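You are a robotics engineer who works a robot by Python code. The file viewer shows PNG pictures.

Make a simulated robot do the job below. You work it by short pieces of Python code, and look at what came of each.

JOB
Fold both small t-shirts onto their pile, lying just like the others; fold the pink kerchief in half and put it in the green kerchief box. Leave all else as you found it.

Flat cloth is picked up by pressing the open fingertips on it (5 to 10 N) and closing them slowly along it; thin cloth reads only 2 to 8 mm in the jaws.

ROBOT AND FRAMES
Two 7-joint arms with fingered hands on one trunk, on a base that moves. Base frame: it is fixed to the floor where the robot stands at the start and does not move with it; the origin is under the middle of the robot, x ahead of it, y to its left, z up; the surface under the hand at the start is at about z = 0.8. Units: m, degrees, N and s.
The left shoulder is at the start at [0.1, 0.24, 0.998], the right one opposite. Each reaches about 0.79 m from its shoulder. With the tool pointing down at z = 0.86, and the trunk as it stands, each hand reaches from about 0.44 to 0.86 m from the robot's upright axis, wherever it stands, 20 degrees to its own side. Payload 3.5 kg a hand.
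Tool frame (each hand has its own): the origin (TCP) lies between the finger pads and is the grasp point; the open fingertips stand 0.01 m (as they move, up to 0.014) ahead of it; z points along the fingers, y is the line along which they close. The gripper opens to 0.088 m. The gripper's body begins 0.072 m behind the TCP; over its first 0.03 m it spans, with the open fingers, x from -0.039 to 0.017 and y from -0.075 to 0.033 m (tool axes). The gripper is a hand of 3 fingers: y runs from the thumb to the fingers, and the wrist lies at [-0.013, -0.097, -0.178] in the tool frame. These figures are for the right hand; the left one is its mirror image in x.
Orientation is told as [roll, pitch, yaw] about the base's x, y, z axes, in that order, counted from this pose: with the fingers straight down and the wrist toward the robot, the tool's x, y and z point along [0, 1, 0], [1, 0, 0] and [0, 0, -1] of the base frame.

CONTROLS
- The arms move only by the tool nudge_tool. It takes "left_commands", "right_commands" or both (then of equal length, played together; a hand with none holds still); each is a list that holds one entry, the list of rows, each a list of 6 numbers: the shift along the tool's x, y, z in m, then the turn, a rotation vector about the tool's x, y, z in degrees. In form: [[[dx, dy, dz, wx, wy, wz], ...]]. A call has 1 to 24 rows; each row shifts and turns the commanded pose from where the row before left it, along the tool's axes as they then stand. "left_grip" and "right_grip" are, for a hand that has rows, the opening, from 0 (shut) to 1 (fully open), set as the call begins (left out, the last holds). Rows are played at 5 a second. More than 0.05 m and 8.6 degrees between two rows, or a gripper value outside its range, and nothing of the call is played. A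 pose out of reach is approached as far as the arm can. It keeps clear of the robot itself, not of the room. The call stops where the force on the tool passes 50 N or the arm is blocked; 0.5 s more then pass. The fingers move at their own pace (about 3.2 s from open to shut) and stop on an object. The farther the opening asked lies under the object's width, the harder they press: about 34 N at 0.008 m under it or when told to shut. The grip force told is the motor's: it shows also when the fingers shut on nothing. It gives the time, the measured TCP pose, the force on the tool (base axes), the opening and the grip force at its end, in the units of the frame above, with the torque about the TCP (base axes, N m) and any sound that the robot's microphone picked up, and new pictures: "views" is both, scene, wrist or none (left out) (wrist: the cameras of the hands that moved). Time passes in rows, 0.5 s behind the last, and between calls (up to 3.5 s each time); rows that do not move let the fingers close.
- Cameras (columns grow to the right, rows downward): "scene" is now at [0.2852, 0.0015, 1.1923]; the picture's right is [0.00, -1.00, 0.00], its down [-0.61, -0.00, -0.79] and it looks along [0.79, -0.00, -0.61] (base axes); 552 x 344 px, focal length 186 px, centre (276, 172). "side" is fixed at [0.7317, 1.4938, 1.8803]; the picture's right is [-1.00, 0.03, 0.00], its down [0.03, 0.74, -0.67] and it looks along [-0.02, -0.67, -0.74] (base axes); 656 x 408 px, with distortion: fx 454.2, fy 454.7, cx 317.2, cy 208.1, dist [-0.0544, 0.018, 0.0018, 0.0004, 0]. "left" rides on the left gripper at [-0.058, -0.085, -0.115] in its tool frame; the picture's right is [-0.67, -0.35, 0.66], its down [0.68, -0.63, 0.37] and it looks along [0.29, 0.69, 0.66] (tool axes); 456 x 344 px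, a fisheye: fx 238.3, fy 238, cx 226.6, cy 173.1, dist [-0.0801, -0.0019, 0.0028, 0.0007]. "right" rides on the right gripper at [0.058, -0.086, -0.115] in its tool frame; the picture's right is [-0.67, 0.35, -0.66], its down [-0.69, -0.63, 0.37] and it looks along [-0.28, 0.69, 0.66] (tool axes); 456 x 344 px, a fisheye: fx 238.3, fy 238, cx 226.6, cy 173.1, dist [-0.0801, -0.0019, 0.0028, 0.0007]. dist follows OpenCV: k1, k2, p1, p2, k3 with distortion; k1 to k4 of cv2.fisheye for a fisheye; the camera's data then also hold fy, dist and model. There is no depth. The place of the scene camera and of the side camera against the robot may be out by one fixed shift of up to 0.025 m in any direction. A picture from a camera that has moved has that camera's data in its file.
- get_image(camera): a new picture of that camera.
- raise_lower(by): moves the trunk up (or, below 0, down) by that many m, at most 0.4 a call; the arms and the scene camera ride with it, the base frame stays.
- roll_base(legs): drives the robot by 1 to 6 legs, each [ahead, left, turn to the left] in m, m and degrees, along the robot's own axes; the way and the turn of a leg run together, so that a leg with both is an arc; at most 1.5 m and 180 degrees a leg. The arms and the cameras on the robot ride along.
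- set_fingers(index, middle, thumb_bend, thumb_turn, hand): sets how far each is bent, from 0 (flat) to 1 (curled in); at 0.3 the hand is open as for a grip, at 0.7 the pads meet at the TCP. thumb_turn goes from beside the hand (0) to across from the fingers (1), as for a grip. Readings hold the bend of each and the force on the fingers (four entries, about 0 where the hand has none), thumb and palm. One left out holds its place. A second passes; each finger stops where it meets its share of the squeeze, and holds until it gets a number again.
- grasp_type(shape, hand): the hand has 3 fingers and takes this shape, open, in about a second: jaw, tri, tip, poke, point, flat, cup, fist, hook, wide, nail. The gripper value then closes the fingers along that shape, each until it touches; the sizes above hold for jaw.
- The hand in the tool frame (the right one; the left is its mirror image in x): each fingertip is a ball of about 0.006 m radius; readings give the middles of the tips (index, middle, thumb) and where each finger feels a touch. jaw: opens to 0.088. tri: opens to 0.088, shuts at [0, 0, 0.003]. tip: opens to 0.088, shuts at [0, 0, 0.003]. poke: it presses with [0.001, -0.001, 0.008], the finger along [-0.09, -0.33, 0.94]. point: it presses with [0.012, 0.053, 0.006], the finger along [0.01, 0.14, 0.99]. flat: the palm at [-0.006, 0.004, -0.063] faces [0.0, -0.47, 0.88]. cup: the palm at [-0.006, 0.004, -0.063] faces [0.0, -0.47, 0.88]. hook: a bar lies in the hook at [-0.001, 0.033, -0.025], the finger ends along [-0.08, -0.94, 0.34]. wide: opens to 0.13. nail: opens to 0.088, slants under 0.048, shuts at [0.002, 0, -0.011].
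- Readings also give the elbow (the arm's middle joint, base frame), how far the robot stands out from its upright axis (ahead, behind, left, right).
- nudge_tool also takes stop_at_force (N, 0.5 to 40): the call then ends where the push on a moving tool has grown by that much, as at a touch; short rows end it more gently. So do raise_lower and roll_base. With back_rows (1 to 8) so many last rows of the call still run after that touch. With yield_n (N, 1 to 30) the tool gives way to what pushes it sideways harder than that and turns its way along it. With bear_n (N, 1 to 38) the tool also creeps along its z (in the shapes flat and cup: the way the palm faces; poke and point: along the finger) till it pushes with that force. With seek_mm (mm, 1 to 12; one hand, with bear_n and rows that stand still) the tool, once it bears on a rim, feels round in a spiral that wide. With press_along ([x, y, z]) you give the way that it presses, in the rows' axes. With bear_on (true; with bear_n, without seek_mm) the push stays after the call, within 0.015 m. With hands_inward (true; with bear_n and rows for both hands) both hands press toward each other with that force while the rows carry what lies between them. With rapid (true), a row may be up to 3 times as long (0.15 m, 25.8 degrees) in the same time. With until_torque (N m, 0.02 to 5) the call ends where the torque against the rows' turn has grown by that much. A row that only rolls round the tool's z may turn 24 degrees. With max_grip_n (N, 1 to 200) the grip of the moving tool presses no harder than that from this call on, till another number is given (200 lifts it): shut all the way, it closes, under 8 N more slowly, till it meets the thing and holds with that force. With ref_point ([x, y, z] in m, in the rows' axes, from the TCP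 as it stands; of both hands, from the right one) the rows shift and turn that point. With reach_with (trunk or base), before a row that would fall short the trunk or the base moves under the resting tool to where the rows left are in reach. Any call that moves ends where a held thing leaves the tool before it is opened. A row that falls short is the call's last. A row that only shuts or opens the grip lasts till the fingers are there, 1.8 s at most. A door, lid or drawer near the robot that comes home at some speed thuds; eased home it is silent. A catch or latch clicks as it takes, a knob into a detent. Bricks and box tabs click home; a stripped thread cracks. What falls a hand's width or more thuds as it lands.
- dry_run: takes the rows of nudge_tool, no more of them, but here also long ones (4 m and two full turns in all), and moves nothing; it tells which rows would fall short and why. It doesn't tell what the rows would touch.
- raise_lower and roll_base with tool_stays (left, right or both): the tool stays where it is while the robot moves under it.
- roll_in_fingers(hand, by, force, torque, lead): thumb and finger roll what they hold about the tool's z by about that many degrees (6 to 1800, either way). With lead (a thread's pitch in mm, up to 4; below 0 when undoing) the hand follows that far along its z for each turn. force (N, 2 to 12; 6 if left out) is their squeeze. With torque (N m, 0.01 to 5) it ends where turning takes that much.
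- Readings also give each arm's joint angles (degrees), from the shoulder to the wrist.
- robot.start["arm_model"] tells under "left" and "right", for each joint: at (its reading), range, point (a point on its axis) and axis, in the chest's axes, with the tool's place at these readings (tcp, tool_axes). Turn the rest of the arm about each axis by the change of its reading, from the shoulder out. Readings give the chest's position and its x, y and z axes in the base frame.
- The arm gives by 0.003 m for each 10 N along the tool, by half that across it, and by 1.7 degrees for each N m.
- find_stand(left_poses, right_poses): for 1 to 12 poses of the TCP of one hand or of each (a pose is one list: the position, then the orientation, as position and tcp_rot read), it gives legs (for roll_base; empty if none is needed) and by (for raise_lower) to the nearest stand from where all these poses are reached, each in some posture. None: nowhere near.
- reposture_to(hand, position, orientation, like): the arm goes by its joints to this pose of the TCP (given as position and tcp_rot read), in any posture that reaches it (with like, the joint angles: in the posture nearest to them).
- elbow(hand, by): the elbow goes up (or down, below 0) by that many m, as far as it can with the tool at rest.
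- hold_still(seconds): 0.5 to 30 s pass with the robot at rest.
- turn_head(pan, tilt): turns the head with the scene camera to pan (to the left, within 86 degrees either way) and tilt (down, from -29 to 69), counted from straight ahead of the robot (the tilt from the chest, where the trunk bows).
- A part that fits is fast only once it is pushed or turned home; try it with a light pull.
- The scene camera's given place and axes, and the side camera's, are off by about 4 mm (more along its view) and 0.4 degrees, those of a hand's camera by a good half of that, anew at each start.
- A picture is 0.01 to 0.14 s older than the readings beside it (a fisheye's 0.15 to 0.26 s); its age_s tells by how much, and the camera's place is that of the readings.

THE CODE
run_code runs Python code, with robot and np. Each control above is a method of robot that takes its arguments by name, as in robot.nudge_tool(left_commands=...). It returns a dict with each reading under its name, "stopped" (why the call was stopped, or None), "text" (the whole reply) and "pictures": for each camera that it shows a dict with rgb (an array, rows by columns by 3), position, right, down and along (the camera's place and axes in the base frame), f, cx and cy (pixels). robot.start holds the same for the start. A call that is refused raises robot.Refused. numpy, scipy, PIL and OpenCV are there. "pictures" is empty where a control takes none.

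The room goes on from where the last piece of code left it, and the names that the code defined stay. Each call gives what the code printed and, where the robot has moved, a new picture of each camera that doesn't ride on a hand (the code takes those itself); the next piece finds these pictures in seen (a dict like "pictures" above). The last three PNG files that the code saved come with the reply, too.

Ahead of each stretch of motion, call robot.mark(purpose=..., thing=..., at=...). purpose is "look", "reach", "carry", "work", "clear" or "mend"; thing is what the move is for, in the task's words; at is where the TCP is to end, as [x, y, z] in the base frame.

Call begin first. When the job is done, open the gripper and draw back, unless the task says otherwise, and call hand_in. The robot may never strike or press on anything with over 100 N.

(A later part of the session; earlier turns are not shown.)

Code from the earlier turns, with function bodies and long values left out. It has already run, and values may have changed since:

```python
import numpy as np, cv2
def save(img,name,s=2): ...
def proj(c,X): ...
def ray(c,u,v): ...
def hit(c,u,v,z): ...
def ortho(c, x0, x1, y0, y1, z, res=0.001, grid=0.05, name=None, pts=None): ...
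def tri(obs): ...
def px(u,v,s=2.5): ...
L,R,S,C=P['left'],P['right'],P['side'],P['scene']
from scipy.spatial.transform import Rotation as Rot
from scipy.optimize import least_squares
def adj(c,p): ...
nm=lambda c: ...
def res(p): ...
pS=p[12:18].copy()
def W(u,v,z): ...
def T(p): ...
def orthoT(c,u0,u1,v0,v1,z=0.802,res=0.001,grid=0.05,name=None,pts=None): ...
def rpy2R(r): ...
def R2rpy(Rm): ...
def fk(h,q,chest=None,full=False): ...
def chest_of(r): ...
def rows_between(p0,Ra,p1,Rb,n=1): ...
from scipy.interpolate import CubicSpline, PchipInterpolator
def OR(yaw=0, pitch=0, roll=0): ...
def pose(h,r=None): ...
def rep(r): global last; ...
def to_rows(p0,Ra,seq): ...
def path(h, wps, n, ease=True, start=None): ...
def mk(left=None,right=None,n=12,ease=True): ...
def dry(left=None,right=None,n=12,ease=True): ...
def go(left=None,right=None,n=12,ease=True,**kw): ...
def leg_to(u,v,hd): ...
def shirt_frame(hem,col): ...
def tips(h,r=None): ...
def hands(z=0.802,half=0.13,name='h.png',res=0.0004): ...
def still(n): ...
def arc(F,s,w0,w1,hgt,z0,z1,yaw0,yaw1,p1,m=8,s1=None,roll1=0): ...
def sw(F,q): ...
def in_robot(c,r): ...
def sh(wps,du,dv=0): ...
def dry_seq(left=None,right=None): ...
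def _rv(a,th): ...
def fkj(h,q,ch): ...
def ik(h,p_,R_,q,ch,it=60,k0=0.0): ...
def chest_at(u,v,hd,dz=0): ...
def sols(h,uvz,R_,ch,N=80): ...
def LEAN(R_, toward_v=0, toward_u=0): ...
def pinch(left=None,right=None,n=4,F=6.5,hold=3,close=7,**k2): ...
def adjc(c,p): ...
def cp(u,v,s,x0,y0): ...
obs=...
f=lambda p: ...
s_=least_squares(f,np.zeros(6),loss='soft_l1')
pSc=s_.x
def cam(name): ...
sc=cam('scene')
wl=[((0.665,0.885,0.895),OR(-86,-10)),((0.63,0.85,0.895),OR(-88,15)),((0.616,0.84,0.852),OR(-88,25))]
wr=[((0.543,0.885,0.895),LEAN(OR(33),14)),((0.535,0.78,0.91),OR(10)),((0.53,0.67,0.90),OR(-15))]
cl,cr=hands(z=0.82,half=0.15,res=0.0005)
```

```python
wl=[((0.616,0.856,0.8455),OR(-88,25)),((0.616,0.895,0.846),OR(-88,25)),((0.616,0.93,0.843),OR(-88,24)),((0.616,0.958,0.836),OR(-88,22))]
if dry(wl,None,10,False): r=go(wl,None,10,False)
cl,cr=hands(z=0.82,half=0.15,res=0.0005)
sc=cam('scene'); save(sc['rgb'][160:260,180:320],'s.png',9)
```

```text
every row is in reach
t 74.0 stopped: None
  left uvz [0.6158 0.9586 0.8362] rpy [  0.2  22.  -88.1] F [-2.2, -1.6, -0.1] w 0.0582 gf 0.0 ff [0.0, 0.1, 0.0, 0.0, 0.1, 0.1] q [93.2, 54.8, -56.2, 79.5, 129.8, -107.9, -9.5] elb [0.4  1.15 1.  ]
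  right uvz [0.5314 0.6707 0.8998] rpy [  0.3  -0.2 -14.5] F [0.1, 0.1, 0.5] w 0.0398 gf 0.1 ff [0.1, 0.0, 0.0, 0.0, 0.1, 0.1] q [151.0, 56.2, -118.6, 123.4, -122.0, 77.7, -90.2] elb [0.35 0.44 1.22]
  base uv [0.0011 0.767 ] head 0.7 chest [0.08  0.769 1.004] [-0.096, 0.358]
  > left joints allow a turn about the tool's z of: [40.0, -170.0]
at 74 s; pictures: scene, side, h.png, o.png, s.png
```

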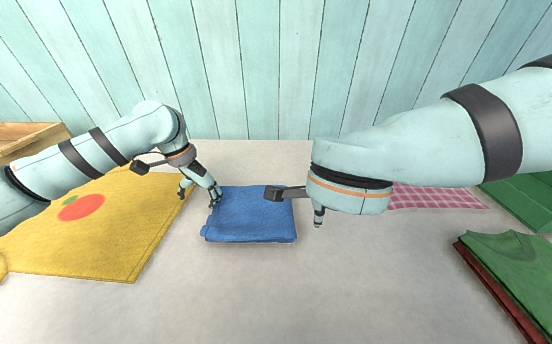

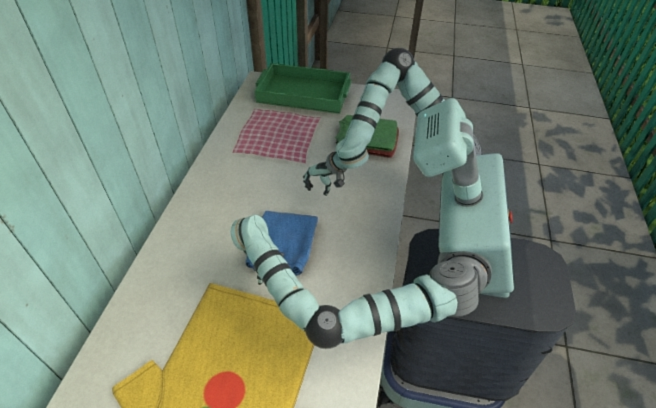

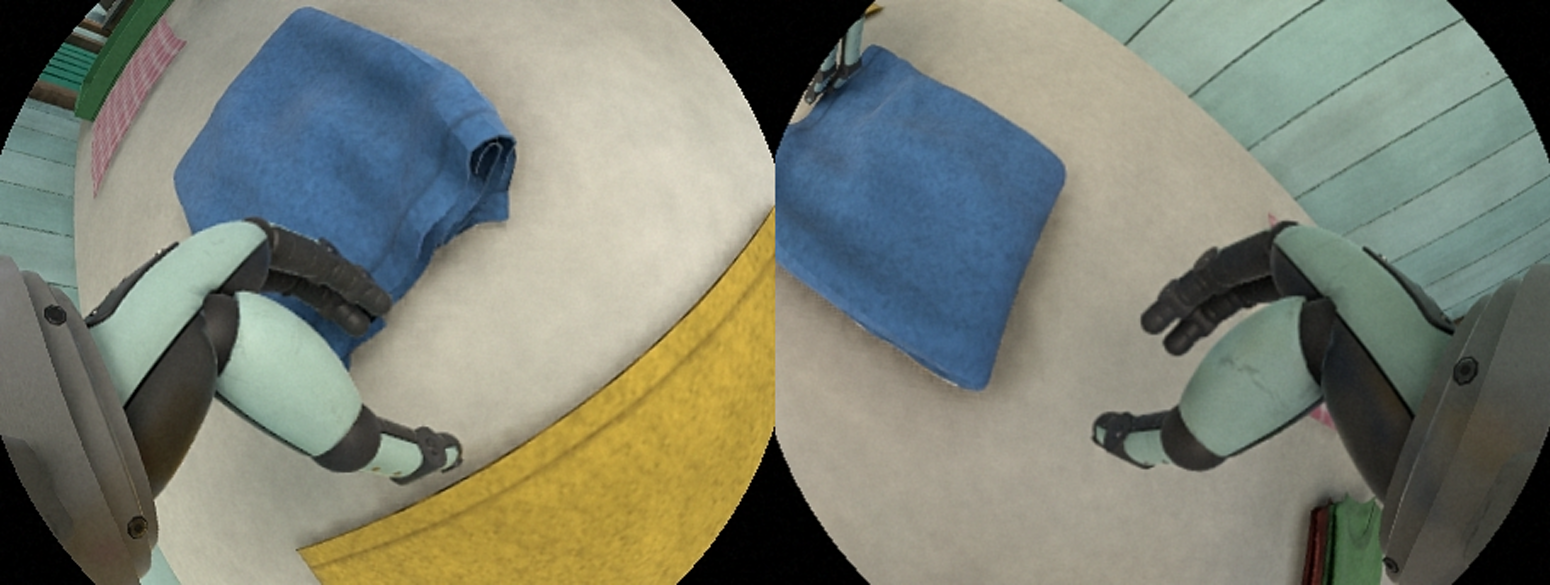

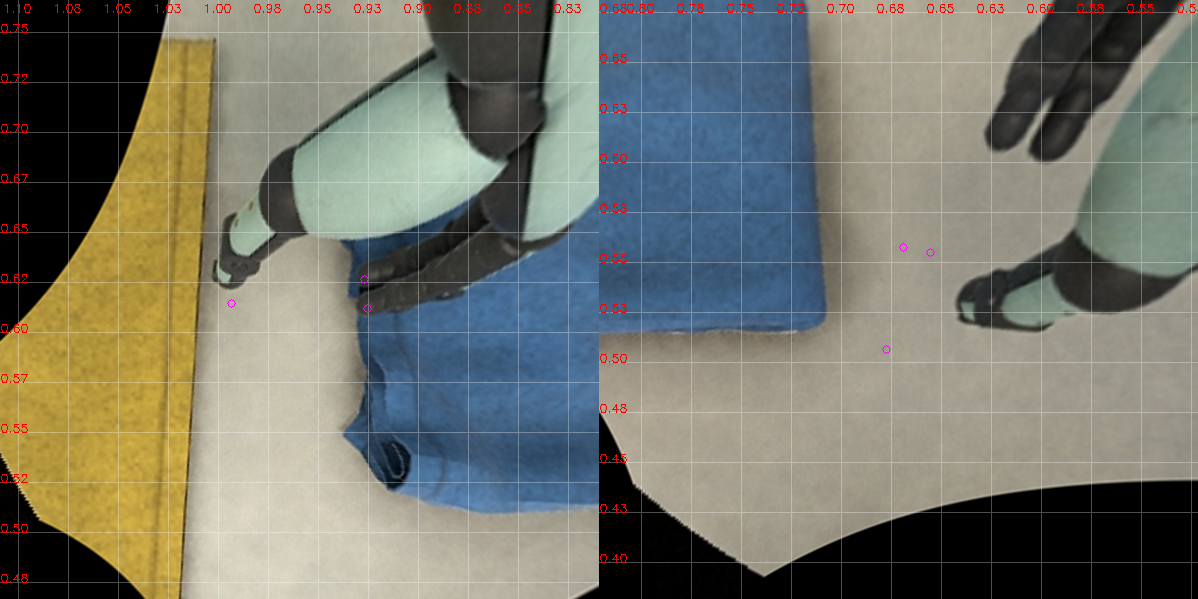

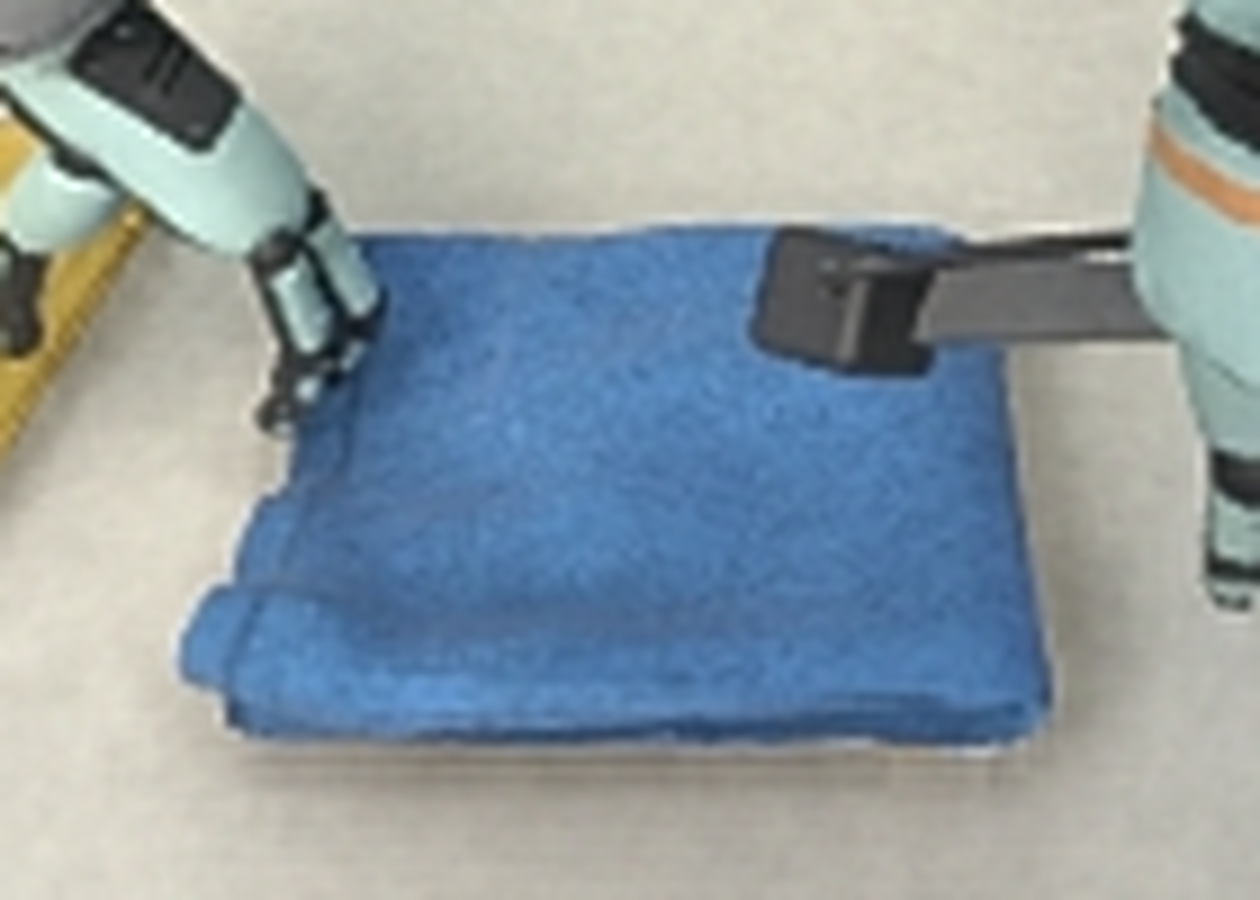

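```python
for yr in(-72,-65,-58):
    wl=[((0.625,0.955,0.875),OR(-90,18)),((0.655,0.83,0.895),OR(-95,6)),((0.666,0.738,0.85),OR(-98))]
    wr=[((0.538,0.69,0.895),OR(-35)),((0.545,0.728,0.85),OR(yr))]
    ok=dry(wl,wr,12)
    ok2=dry_seq(wl+[((0.666,0.738,0.81),OR(-98)),((0.666,0.78,0.93),OR(-98)),((0.64,0.82,1.02),OR(-70)),((0.58,0.83,1.07),OR(-12,-10))],[((0.535,0.68,0.897),OR(-25))]+wr+[((0.545,0.728,0.81),OR(yr)),((0.545,0.77,0.93),OR(yr)),((0.538,0.755,1.02),OR(yr+28)),((0.58,0.71,1.07),OR(yr+86,-10))])
    if ok and ok2: break
print(yr,ok,ok2)
```

```text
every row is in reach
every row is in reach
-72 True True
at 74 s; pictures: scene, side
```

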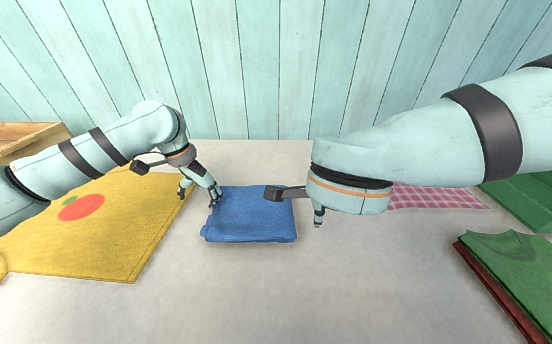

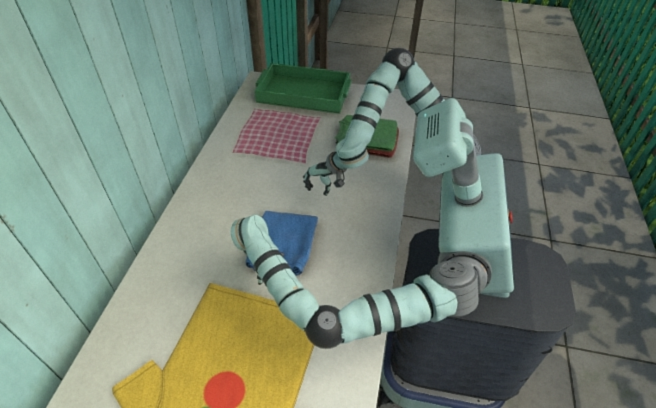

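```python
robot.mark(purpose='reach',thing='folded blue t-shirt',at=[float(x) for x in W(0.666,0.736,0.812)])
r=go(wl,wr,12,left_grip=0.42,right_grip=0.42)
cl,cr=hands(z=0.81,half=0.1,res=0.0003)
```

```text
t 77.6 stopped: None
  left uvz [0.6664 0.7375 0.8498] rpy [ -0.3  -0.1 -97.8] F [-1.9, -1.4, 0.5] w 0.0364 gf 0.1 ff [0.0, 0.0, 0.0, 0.1, 0.1, 0.0] q [104.5, 18.9, -48.5, 34.7, 130.2, -99.9, -32.7] elb [0.44 0.97 1.  ]
  right uvz [0.545  0.7275 0.8495] rpy [ -0.5  -0.2 -72.3] F [0.3, 0.2, 1.2] w 0.0376 gf 0.0 ff [0.0, 0.1, 0.0, 0.0, 0.1, 0.1] q [142.5, 26.5, -117.4, 90.2, -104.4, 107.2, -64.5] elb [0.4  0.59 1.17]
  base uv [0.0011 0.767 ] head 0.7 chest [0.081 0.769 1.004] [-0.096, 0.358]
  > left joints allow a turn about the tool's z of: [0.0, -50.0]
  > right joints allow a turn about the tool's z of: [30.0, -120.0]
at 78 s; pictures: scene, side, h.png, o.png
```

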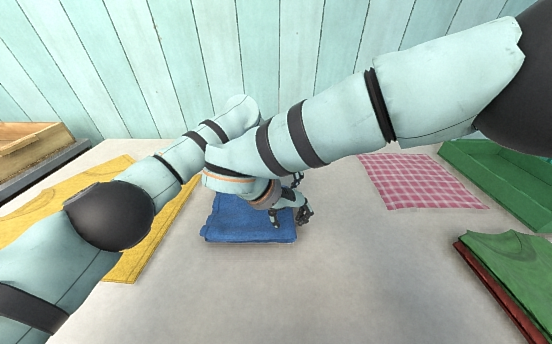

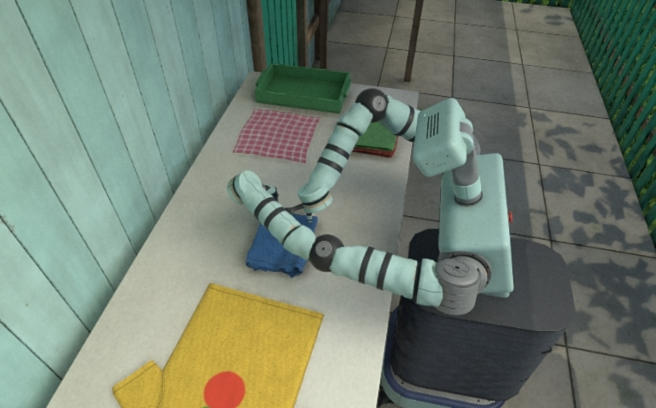

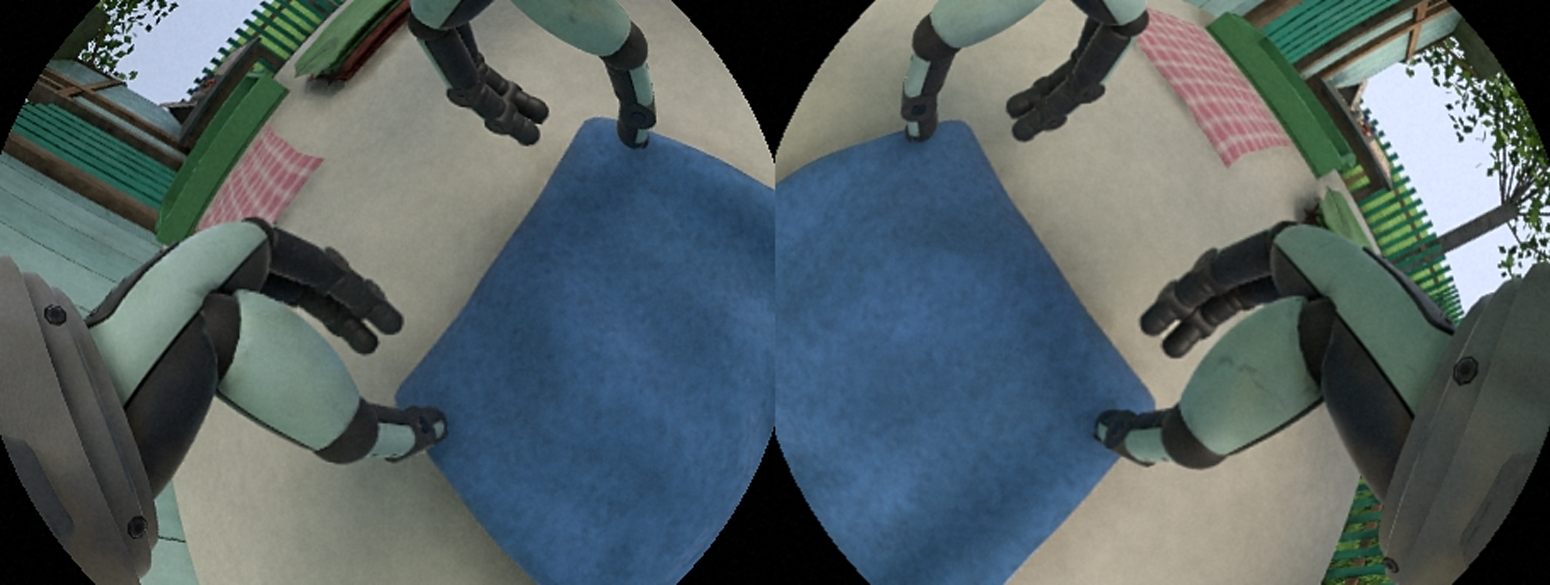

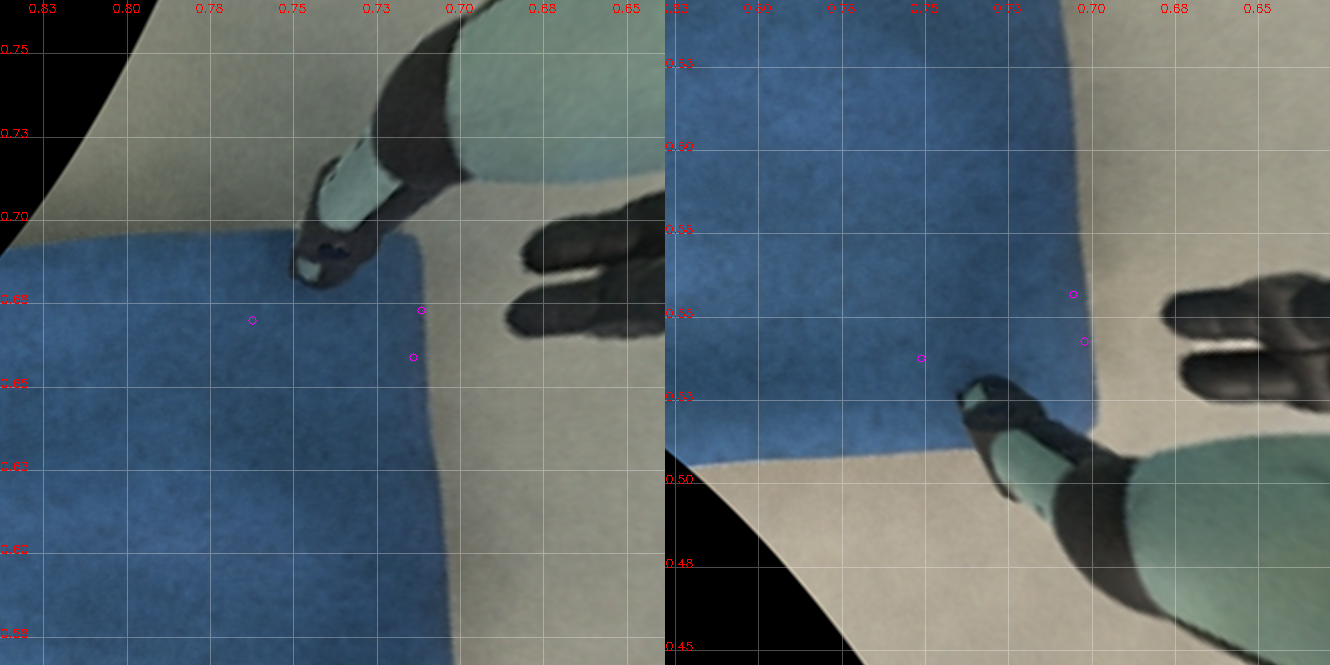

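```python
r=go([((0.665,0.731,0.83),OR(-98,7))],[((0.547,0.722,0.83),OR(-72,7))],3)
r=pinch([((0.665,0.731,0.816),OR(-98,7))],[((0.547,0.722,0.816),OR(-72,7))],2,hold=4,close=8)
cl,cr=hands(z=0.81,half=0.1,res=0.0003)
```

```text
t 78.7 stopped: None
  left uvz [0.6661 0.7312 0.8298] rpy [  0.1   7.  -97.9] F [-1.2, 0.1, 0.7] w 0.0364 gf 0.1 ff [0.0, 0.0, 0.0, 0.0, 0.0, 0.1] q [106.4, 14.8, -51.8, 30.0, 126.0, -100.2, -32.7] elb [0.43 0.94 1.  ]
  right uvz [0.5475 0.7218 0.83  ] rpy [  0.4   7.  -71.7] F [-0.9, 0.2, 0.8] w 0.0376 gf 0.1 ff [0.0, 0.0, 0.0, 0.1, 0.0, 0.0] q [138.3, 32.2, -114.7, 93.9, -104.8, 100.5, -60.5] elb [0.41 0.56 1.16]
  base uv [0.0011 0.767 ] head 0.7 chest [0.081 0.768 1.004] [-0.096, 0.358]
  > left joints allow a turn about the tool's z of: [0.0, -30.0]
  > right joints allow a turn about the tool's z of: [20.0, -120.0]
t 80.1 stopped: None
  left uvz [0.664  0.7314 0.8127] rpy [  0.1   7.1 -97.9] F [-1.6, -0.4, 3.4] w 0.0367 gf 0.0 ff [0.0, 0.0, 0.0, 0.0, 0.1, 0.0] q [104.3, 14.9, -51.9, 31.8, 124.4, -98.3, -33.4] elb [0.43 0.95 0.99]
  right uvz [0.5463 0.722  0.8173] rpy [ -0.1   7.1 -72.3] F [-0.2, -0.6, 3.8] w 0.0362 gf 0.1 ff [0.0, 0.0, 0.1, 0.0, 0.1, 0.0] q [136.7, 31.4, -114.8, 93.4, -104.9, 99.9, -59.5] elb [0.41 0.56 1.15]
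  base uv [0.0011 0.767 ] head 0.7 chest [0.08  0.768 1.004] [-0.096, 0.358]
  > left joints allow a turn about the tool's z of: [0.0, -30.0]
  > right joints allow a turn about the tool's z of: [20.0, -240.0]
t 81.2 stopped: None
  left uvz [0.6644 0.7316 0.8118] rpy [  0.1   7.2 -97.9] F [-1.4, -0.8, 4.7] w 0.0374 gf 0.1 ff [0.0, 0.0, 0.0, 0.0, 0.0, 0.1] q [104.3, 14.8, -52.0, 31.4, 124.3, -98.3, -33.5] elb [0.43 0.95 0.99]
  right uvz [0.5463 0.722  0.8158] rpy [ -0.1   7.2 -72.3] F [-0.2, -0.7, 3.6] w 0.0381 gf 0.0 ff [0.0, 0.1, 0.0, 0.0, 0.0, 0.0] q [136.5, 31.3, -114.8, 93.4, -105.0, 99.8, -59.4] elb [0.41 0.56 1.15]
  base uv [0.0011 0.767 ] head 0.7 chest [0.08  0.768 1.004] [-0.096, 0.358]
  > left joints allow a turn about the tool's z of: [0.0, -30.0]
  > right joints allow a turn about the tool's z of: [20.0, -240.0]
left tips [[0.6568, 0.709, 0.8039], [0.6711, 0.7064, 0.8051], [0.6679, 0.7564, 0.8129]]
right tips [[0.558, 0.7007, 0.8091], [0.544, 0.6972, 0.8095], [0.5394, 0.7457, 0.8166]]
t 85.1 stopped: None
  left uvz [0.6637 0.7321 0.8117] rpy [  0.2   7.2 -97.9] F [-3.1, 0.6, 6.8] w 0.0 gf 34.1 ff [0.0, 0.1, 0.1, 0.0, 0.0, 0.0] q [104.2, 14.8, -51.9, 31.6, 124.2, -98.3, -33.6] elb [0.43 0.95 0.99]
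  right uvz [0.5463 0.7228 0.8155] rpy [  0.    7.2 -72.3] F [1.3, -0.1, 6.3] w 0.0 gf 34.3 ff [0.0, 0.0, 0.0, 0.1, 0.0, 0.1] q [136.4, 31.2, -114.8, 93.2, -105.0, 99.7, -59.3] elb [0.41 0.56 1.15]
  base uv [0.0011 0.767 ] head 0.7 chest [0.079 0.769 1.004] [-0.096, 0.358]
  > left joints allow a turn about the tool's z of: [0.0, -30.0]
  > right joints allow a turn about the tool's z of: [20.0, -240.0]
at 85 s; pictures: scene, side, h.png, o.png
```

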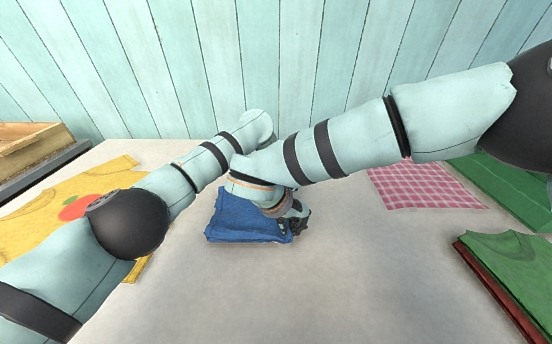

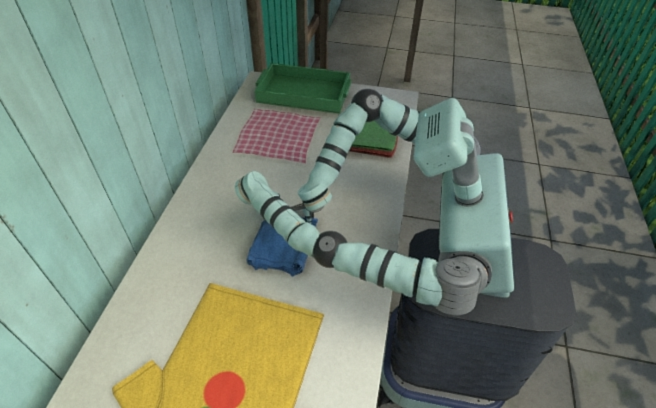

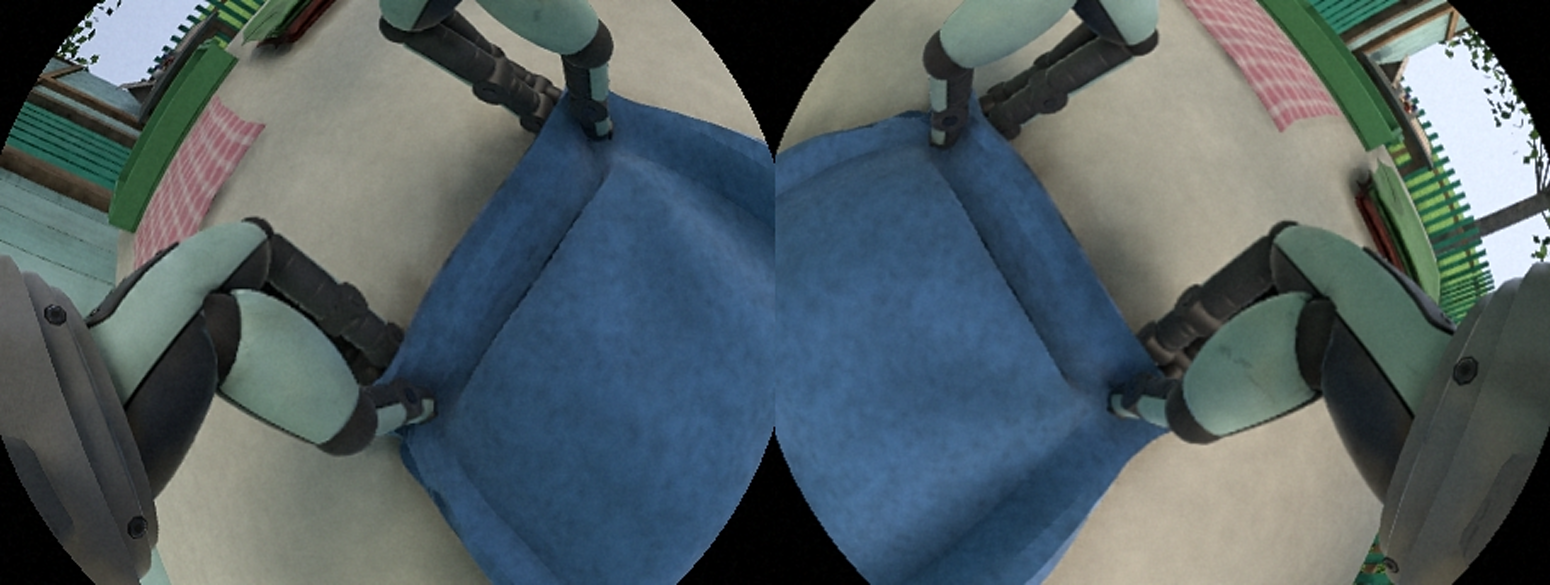

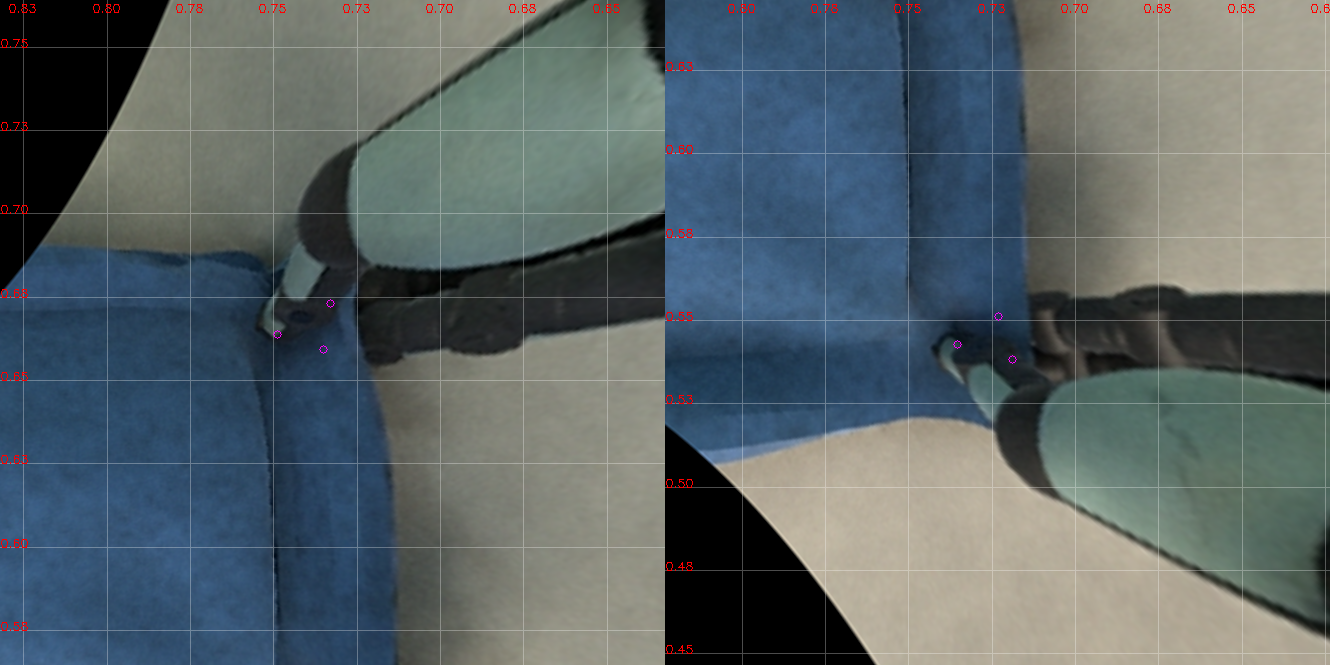

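```python
wl=[((0.664,0.745,0.88),OR(-98,5)),((0.662,0.79,0.96),OR(-96,0)),((0.652,0.83,1.035),OR(-86,-4))]
wr=[((0.546,0.736,0.882),OR(-72,5)),((0.545,0.777,0.962),OR(-70,0)),((0.539,0.797,1.037),OR(-60,-4))]
if dry(wl,wr,10):
    robot.mark(purpose='carry',thing='folded blue t-shirt to the pile',at=[float(x) for x in W(0.35,0.335,0.86)])
    r=go(wl,wr,10)
cl,cr=hands(z=0.81,half=0.15,res=0.0005)
sd=cam('side'); save(sd['rgb'][130:310,200:400],'o.png',5)
```

```text
every row is in reach
t 88.4 stopped: None
  left uvz [0.6537 0.8302 1.0328] rpy [ -0.5  -4.  -86.1] F [-1.7, -0.1, 0.8] w 0.0 gf 33.9 ff [0.0, 0.0, 0.1, 0.0, 0.0, 0.0] q [113.1, 38.5, -43.4, 49.3, 143.1, -112.7, -6.9] elb [0.43 1.05 1.07]
  right uvz [0.5394 0.7967 1.0348] rpy [  0.   -3.9 -59.9] F [-0.3, 0.9, 0.3] w 0.0 gf 33.6 ff [0.0, 0.0, 0.1, 0.0, 0.0, 0.1] q [161.6, 19.6, -116.5, 70.4, -104.3, 125.1, -101.8] elb [0.32 0.64 1.24]
  base uv [0.0011 0.767 ] head 0.7 chest [0.08  0.769 1.005] [-0.096, 0.358]
  > left joints allow a turn about the tool's z of: [10.0, -40.0]
  > right joints allow a turn about the tool's z of: [20.0, -100.0]
at 90 s; pictures: scene, side, h.png, o.png
```

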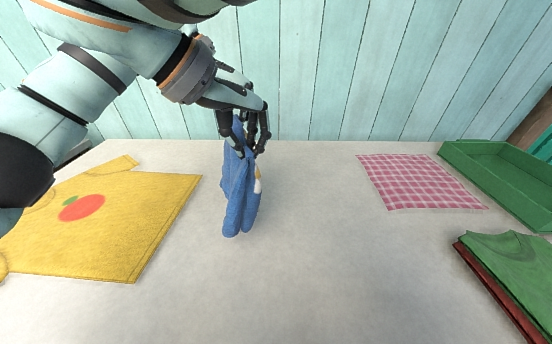

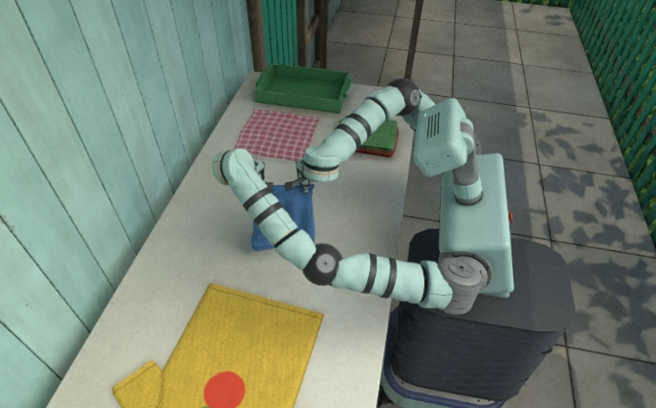

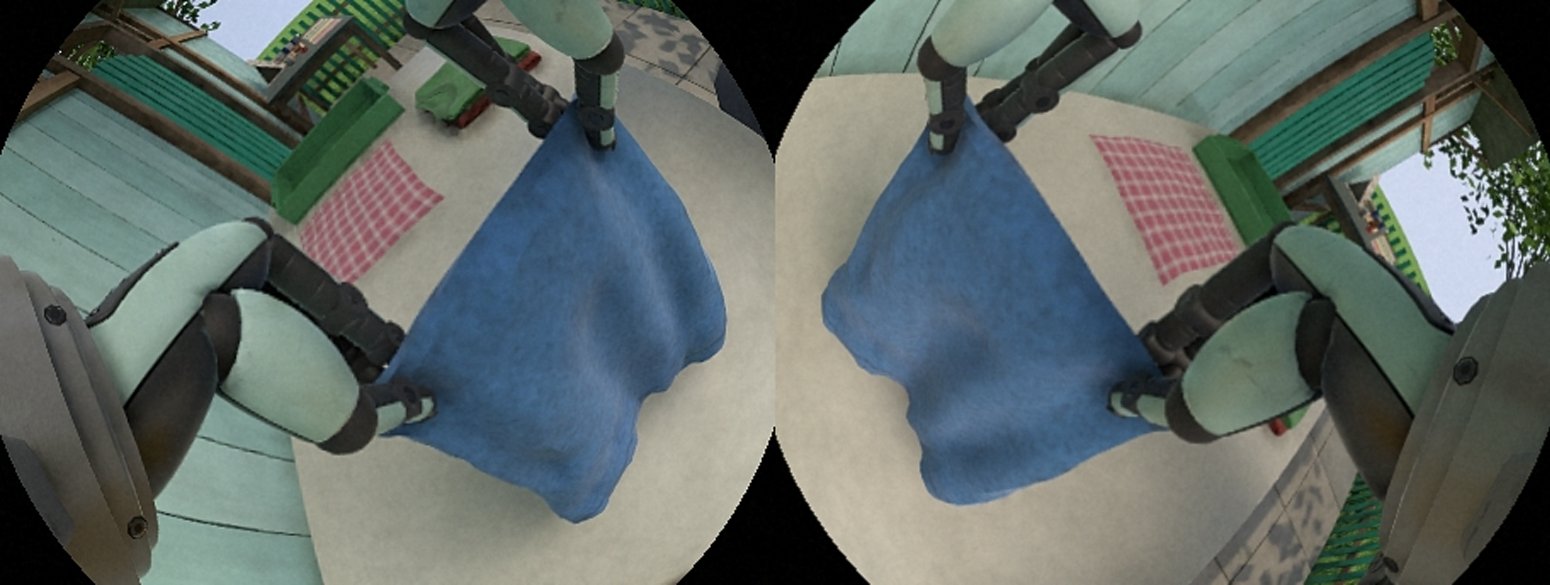

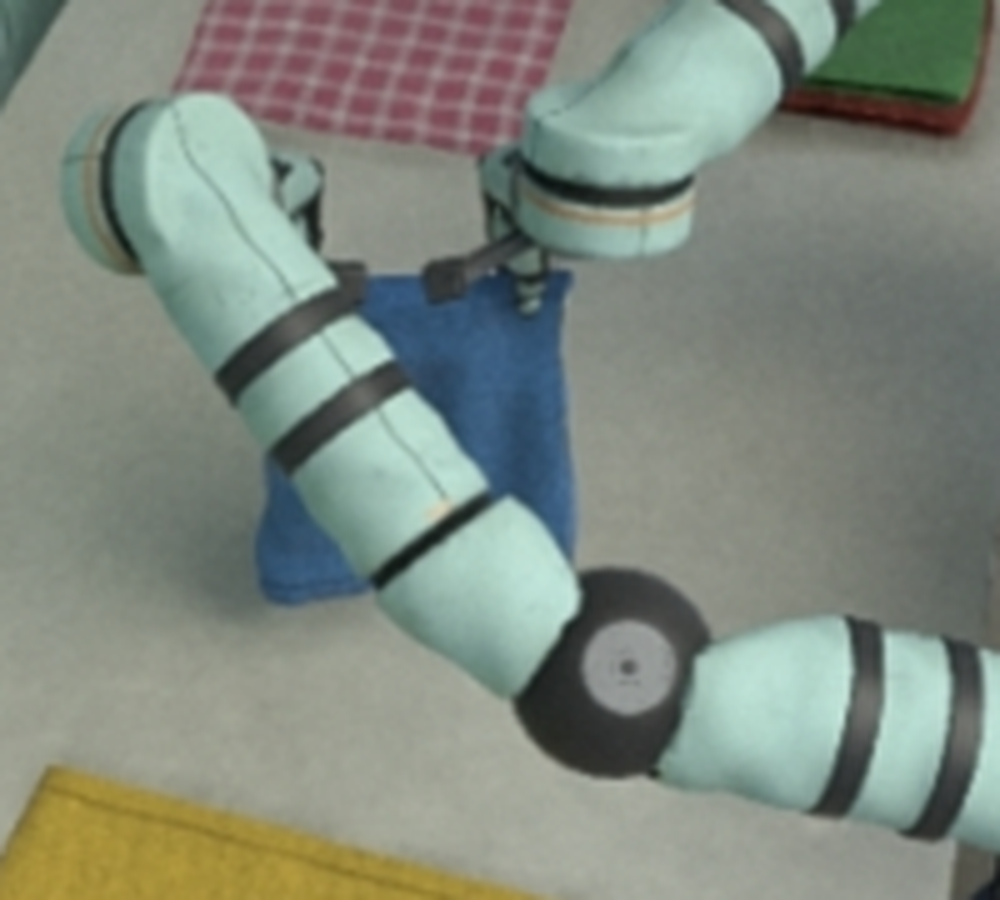

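```python
def pair(cu,cv,z,ang,d,yl,yr,lean=0):
    # ang: direction from the right hand to the left one; yl, yr: yaws at ang=90
    a=np.radians(ang); e=np.array([np.cos(a),np.sin(a)])*d/2; Rz=Rot.from_euler('z',ang-90,degrees=True).as_matrix()
    return ((cu+e[0],cv+e[1],z),Rz@LEAN(OR(yl),0,lean)),((cu-e[0],cv-e[1],z),Rz@LEAN(OR(yr),0,lean))
def pairs(lst,d,yl,yr):
    o=[pair(*x[:4],d,yl,yr,x[4]) for x in lst]; return [a for a,b in o],[b for a,b in o]
D,YL,YR=0.119,-12,14
turn=[(0.62,0.80,1.05,35,-7),(0.66,0.785,1.06,60,-12),(0.72,0.77,1.065,90,-18)]
for ub in(-0.21,-0.18):
  for lf in(-55,-45,-35,-25):
    lay=[(0.575,0.275,1.05,90,-20),(0.54,0.275,1.015,90,-20),(0.47,0.275,0.97,90,(lf-2*20)/3),(0.40,0.275,0.91,90,(2*lf-20)/3),(0.352,0.275,0.858,90,lf)]
    a,b=pairs(turn,D,YL,YR); a2,b2=pairs(lay,D,YL,YR)
    print(ub,lf); ok=dry_seq(a+sh(a2,0.001-ub,0.492),b+sh(b2,0.001-ub,0.492))
    if ok: break
```

```text
-0.21 -55
right hand would fall short: row 7, 8 (row 7: joint 5 at its end (1 is at the shoulder); short by 0.072 m and 9.0 degrees; another posture of the arm reaches the last pose; with reach_with the robot looks for a place from which the rows are in reach)
-0.21 -45
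right hand would fall short: row 7, 8 (row 7: joint 5 at its end (1 is at the shoulder); short by 0.051 m and 4.0 degrees; another posture of the arm reaches the last pose; with reach_with the robot looks for a place from which the rows are in reach)
-0.21 -35
right hand would fall short: row 7, 8 (row 7: joint 5 at its end (1 is at the shoulder); short by 0.016 m and 1.0 degrees; another posture of the arm reaches the last pose; with reach_with the robot looks for a place from which the rows are in reach)
-0.21 -25
right hand would fall short: row 8 (row 8: joint 5 at its end (1 is at the shoulder); short by 0.034 m and 1.0 degrees; another posture of the arm reaches the last pose; with reach_with the robot looks for a place from which the rows are in reach)
-0.18 -55
right hand would fall short: row 7, 8 (row 7: joint 5 at its end (1 is at the shoulder); short by 0.076 m and 10.0 degrees; another posture of the arm reaches the last pose; with reach_with the robot looks for a place from which the rows are in reach)
-0.18 -45
right hand would fall short: row 7, 8 (row 7: joint 5 at its end (1 is at the shoulder); short by 0.053 m and 5.0 degrees; another posture of the arm reaches the last pose; with reach_with the robot looks for a place from which the rows are in reach)
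-0.18 -35
right hand would fall short: row 7, 8 (row 7: joint 5 at its end (1 is at the shoulder); short by 0.019 m and 1.0 degrees; another posture of the arm reaches the last pose; with reach_with the robot looks for a place from which the rows are in reach)
-0.18 -25
right hand would fall short: row 8 (row 8: joint 5 at its end (1 is at the shoulder); short by 0.041 m and 1.0 degrees; another posture of the arm reaches the last pose; with reach_with the robot looks for a place from which the rows are in reach)
at 90 s; pictures: scene, side
```

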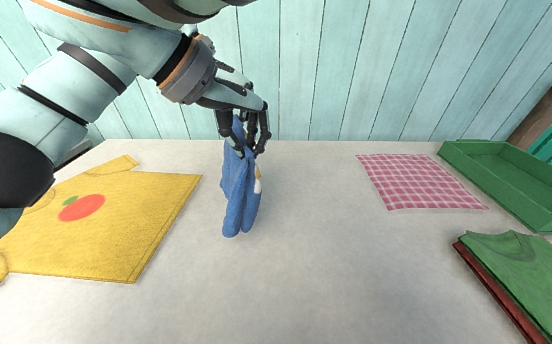

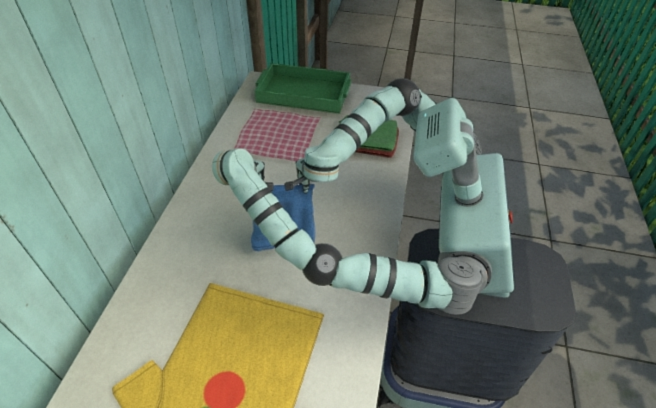

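```python
def q_ok(left,right):
    kw={}
    for h,w in(('left',left),('right',right)):
        if w is not None: kw[h+'_commands']=[to_rows(*pose(h),[(W(*a[0]),a[1]) for a in w])]
    t=robot.dry_run(**kw)['text']; return t.startswith('every row'),' | '.join(l[:110] for l in t.split('\n') if 'fingertips at' not in l)
a,b=pairs(turn,D,YL,YR)
for ub in(-0.2,-0.25):
  for vb in(0.17,0.275,0.38):
    for lf in(-40,-30,-22,-15):
        lay=[(0.57,0.275,1.05,90,-22),(0.54,0.275,1.015,90,-22),(0.47,0.275,0.97,90,(lf-2*22)/3),(0.40,0.275,0.91,90,(2*lf-22)/3),(0.352,0.275,0.858,90,lf)]
        a2,b2=pairs(lay,D,YL,YR)
        ok,t=q_ok(a+sh(a2,0.001-ub,0.767-vb),b+sh(b2,0.001-ub,0.767-vb))
        if ok: break
    print(ub,vb,lf,t)
```

```text
-0.2 0.17 -30 every row is in reach
-0.2 0.275 -15 every row is in reach
-0.2 0.38 -15 every row is in reach
-0.25 0.17 -15 right hand would fall short: row 4 (row 4: joint 7 at its end (1 is at the shoulder); short by 0.016 m and 0.0
-0.25 0.275 -22 every row is in reach
-0.25 0.38 -15 left hand would fall short: row 4 (row 4: the arm is stretched; short by 0.024 m and 1.0 degrees; another post
at 90 s; pictures: scene, side
```

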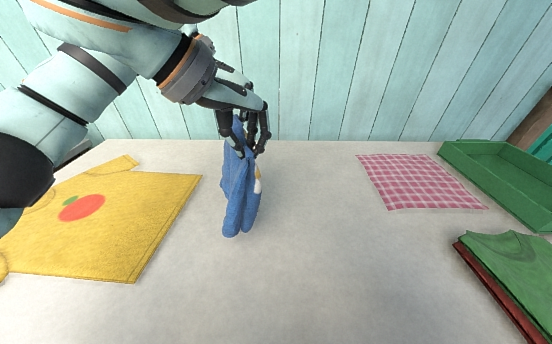

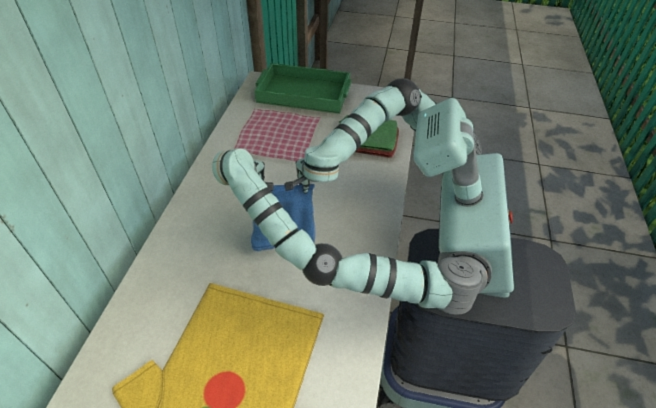

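```python
for yr_ in(5,14,25):
  a,b=pairs(turn,D,YL,yr_)
  for ub,vb in((-0.2,0.12),(-0.21,0.17),(-0.17,0.12)):
    for lf in(-50,-42,-35,-30,-22):
        lay=[(0.57,0.275,1.05,90,-24),(0.54,0.275,1.015,90,-24),(0.47,0.275,0.97,90,(lf-2*24)/3),(0.40,0.275,0.91,90,(2*lf-24)/3),(0.352,0.275,0.858,90,lf)]
        a2,b2=pairs(lay,D,YL,yr_)
        ok,t=q_ok(a+sh(a2,0.001-ub,0.767-vb),b+sh(b2,0.001-ub,0.767-vb))
        if ok: break
    print(yr_,ub,vb,lf,t)
```

```text
5 -0.2 0.12 -35 every row is in reach
5 -0.21 0.17 -35 every row is in reach
5 -0.17 0.12 -22 every row is in reach
14 -0.2 0.12 -35 every row is in reach
14 -0.21 0.17 -35 every row is in reach
14 -0.17 0.12 -22 every row is in reach
25 -0.2 0.12 -35 every row is in reach
25 -0.21 0.17 -22 every row is in reach
25 -0.17 0.12 -22 every row is in reach
at 90 s; pictures: scene, side
```

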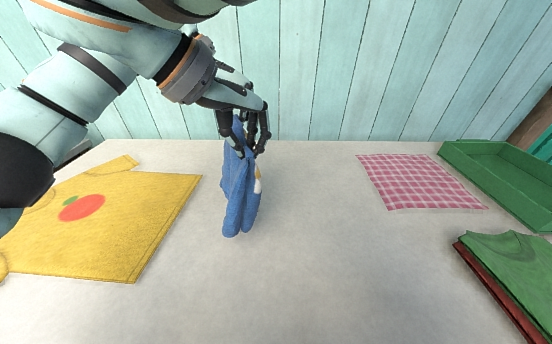

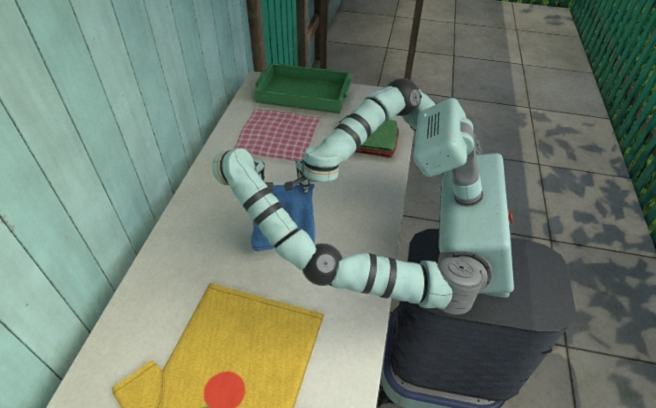

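```python
def pair_seq(keys,n,d,yl,yr,ease=True):
    keys=np.array(keys,float); dd=np.maximum(np.linalg.norm(np.diff(keys[:,:3],axis=0),axis=1),0.3*np.radians(np.hypot(np.diff(keys[:,3]),np.diff(keys[:,4]))))
    t=np.r_[0,np.cumsum(dd)]; t/=t[-1]; f=PchipInterpolator(t,keys); s=np.arange(1,n+1)/n
    if ease: s=0.5*s+0.25*(1-np.cos(np.pi*s))
    return pairs([f(min(x,1)) for x in s],d,yl,yr)
def seq_kw(left=None,right=None):
    kw={}
    for h,w in(('left',left),('right',right)):
        if w is not None:
            rows=to_rows(*pose(h),[(W(*a[0]),a[1]) for a in w]); kw[h+'_commands']=[rows]
            a=np.array(rows); print(h,'max step',np.linalg.norm(a[:,:3],axis=1).max().round(3),np.linalg.norm(a[:,3:],axis=1).max().round(1))
    return kw
def now_pair(lean):
    a,b=T(pose('left')[0]),T(pose('right')[0]); m=(a+b)/2; d=a-b
    return (m[0],m[1],m[2],np.degrees(np.arctan2(d[1],d[0])),lean),np.hypot(d[0],d[1])
YR=13
k0,D=now_pair(-4); print(k0,D)
a,b=pair_seq([k0,(0.63,0.815,1.05,38,-9),(0.69,0.835,1.06,65,-16),(0.775,0.872,1.06,90,-24)],15,D,YL,YR)
ok,t=q_ok(a,b); print(t)
if ok:
    r=rep(robot.nudge_tool(**seq_kw(a,b)))
    r=rep(robot.roll_base(legs=[leg_to(-0.21,0.17,0.7)]))
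cl,cr=hands(z=0.833,half=0.2,res=0.0006)
sd=cam('side'); save(sd['rgb'][30:190,260:480],'s.png',6)
```

```text
(np.float64(0.5965367397074479), np.float64(0.8134631541620114), np.float64(1.0337999999999998), np.float64(16.298674319346073), -4) 0.11913060060286783
every row is in reach
left max step 0.015 6.5
right max step 0.023 6.5
t 93.7 stopped: None
  left uvz [0.7747 0.9318 1.0602] rpy [  5.3 -23.8 -12.9] F [-0.8, -2.3, 2.5] w 0.0 gf 33.7 ff [0.1, 0.1, 0.0, 0.0, 0.0, 0.0] q [110.9, 53.8, -55.5, 72.3, 78.3, -74.4, 53.1] elb [0.4  1.13 1.07]
  right uvz [0.7751 0.8127 1.0602] rpy [ -6.1 -23.2  14.2] F [-0.6, 1.7, -0.1] w 0.0 gf 34.5 ff [0.0, 0.0, 0.0, 0.1, 0.0, 0.0] q [139.0, 27.4, -102.4, 49.6, -113.3, 57.2, -145.4] elb [0.4  0.58 1.16]
  base uv [0.0011 0.767 ] head 0.7 chest [0.081 0.77  1.003] [-0.096, 0.358]
  > left joints allow a turn about the tool's z of: [60.0, -50.0]
  > right joints allow a turn about the tool's z of: [30.0, -10.0]
t 98.2 stopped: None
  left uvz [0.5622 0.3382 1.0599] rpy [  5.3 -23.8 -12.8] F [-1.0, -2.9, 1.5] w 0.0 gf 33.8 ff [0.1, 0.0, 0.1, 0.1, 0.0, 0.0] q [110.9, 53.8, -55.5, 72.3, 78.3, -74.4, 53.0] elb [0.19 0.53 1.07]
  right uvz [0.5631 0.2192 1.0599] rpy [ -6.1 -23.2  14.4] F [-0.2, 1.8, -2.0] w 0.0 gf 33.7 ff [0.1, 0.0, 0.0, 0.0, 0.0, 0.0] q [138.9, 27.4, -102.5, 49.6, -113.4, 57.2, -145.3] elb [ 0.19 -0.01  1.16]
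  base uv [-0.2084  0.172 ] head 1.1 chest [-0.131  0.173  1.003] [-0.095, 0.359]
at 100 s; pictures: scene, side, h.png, o.png, s.png
```

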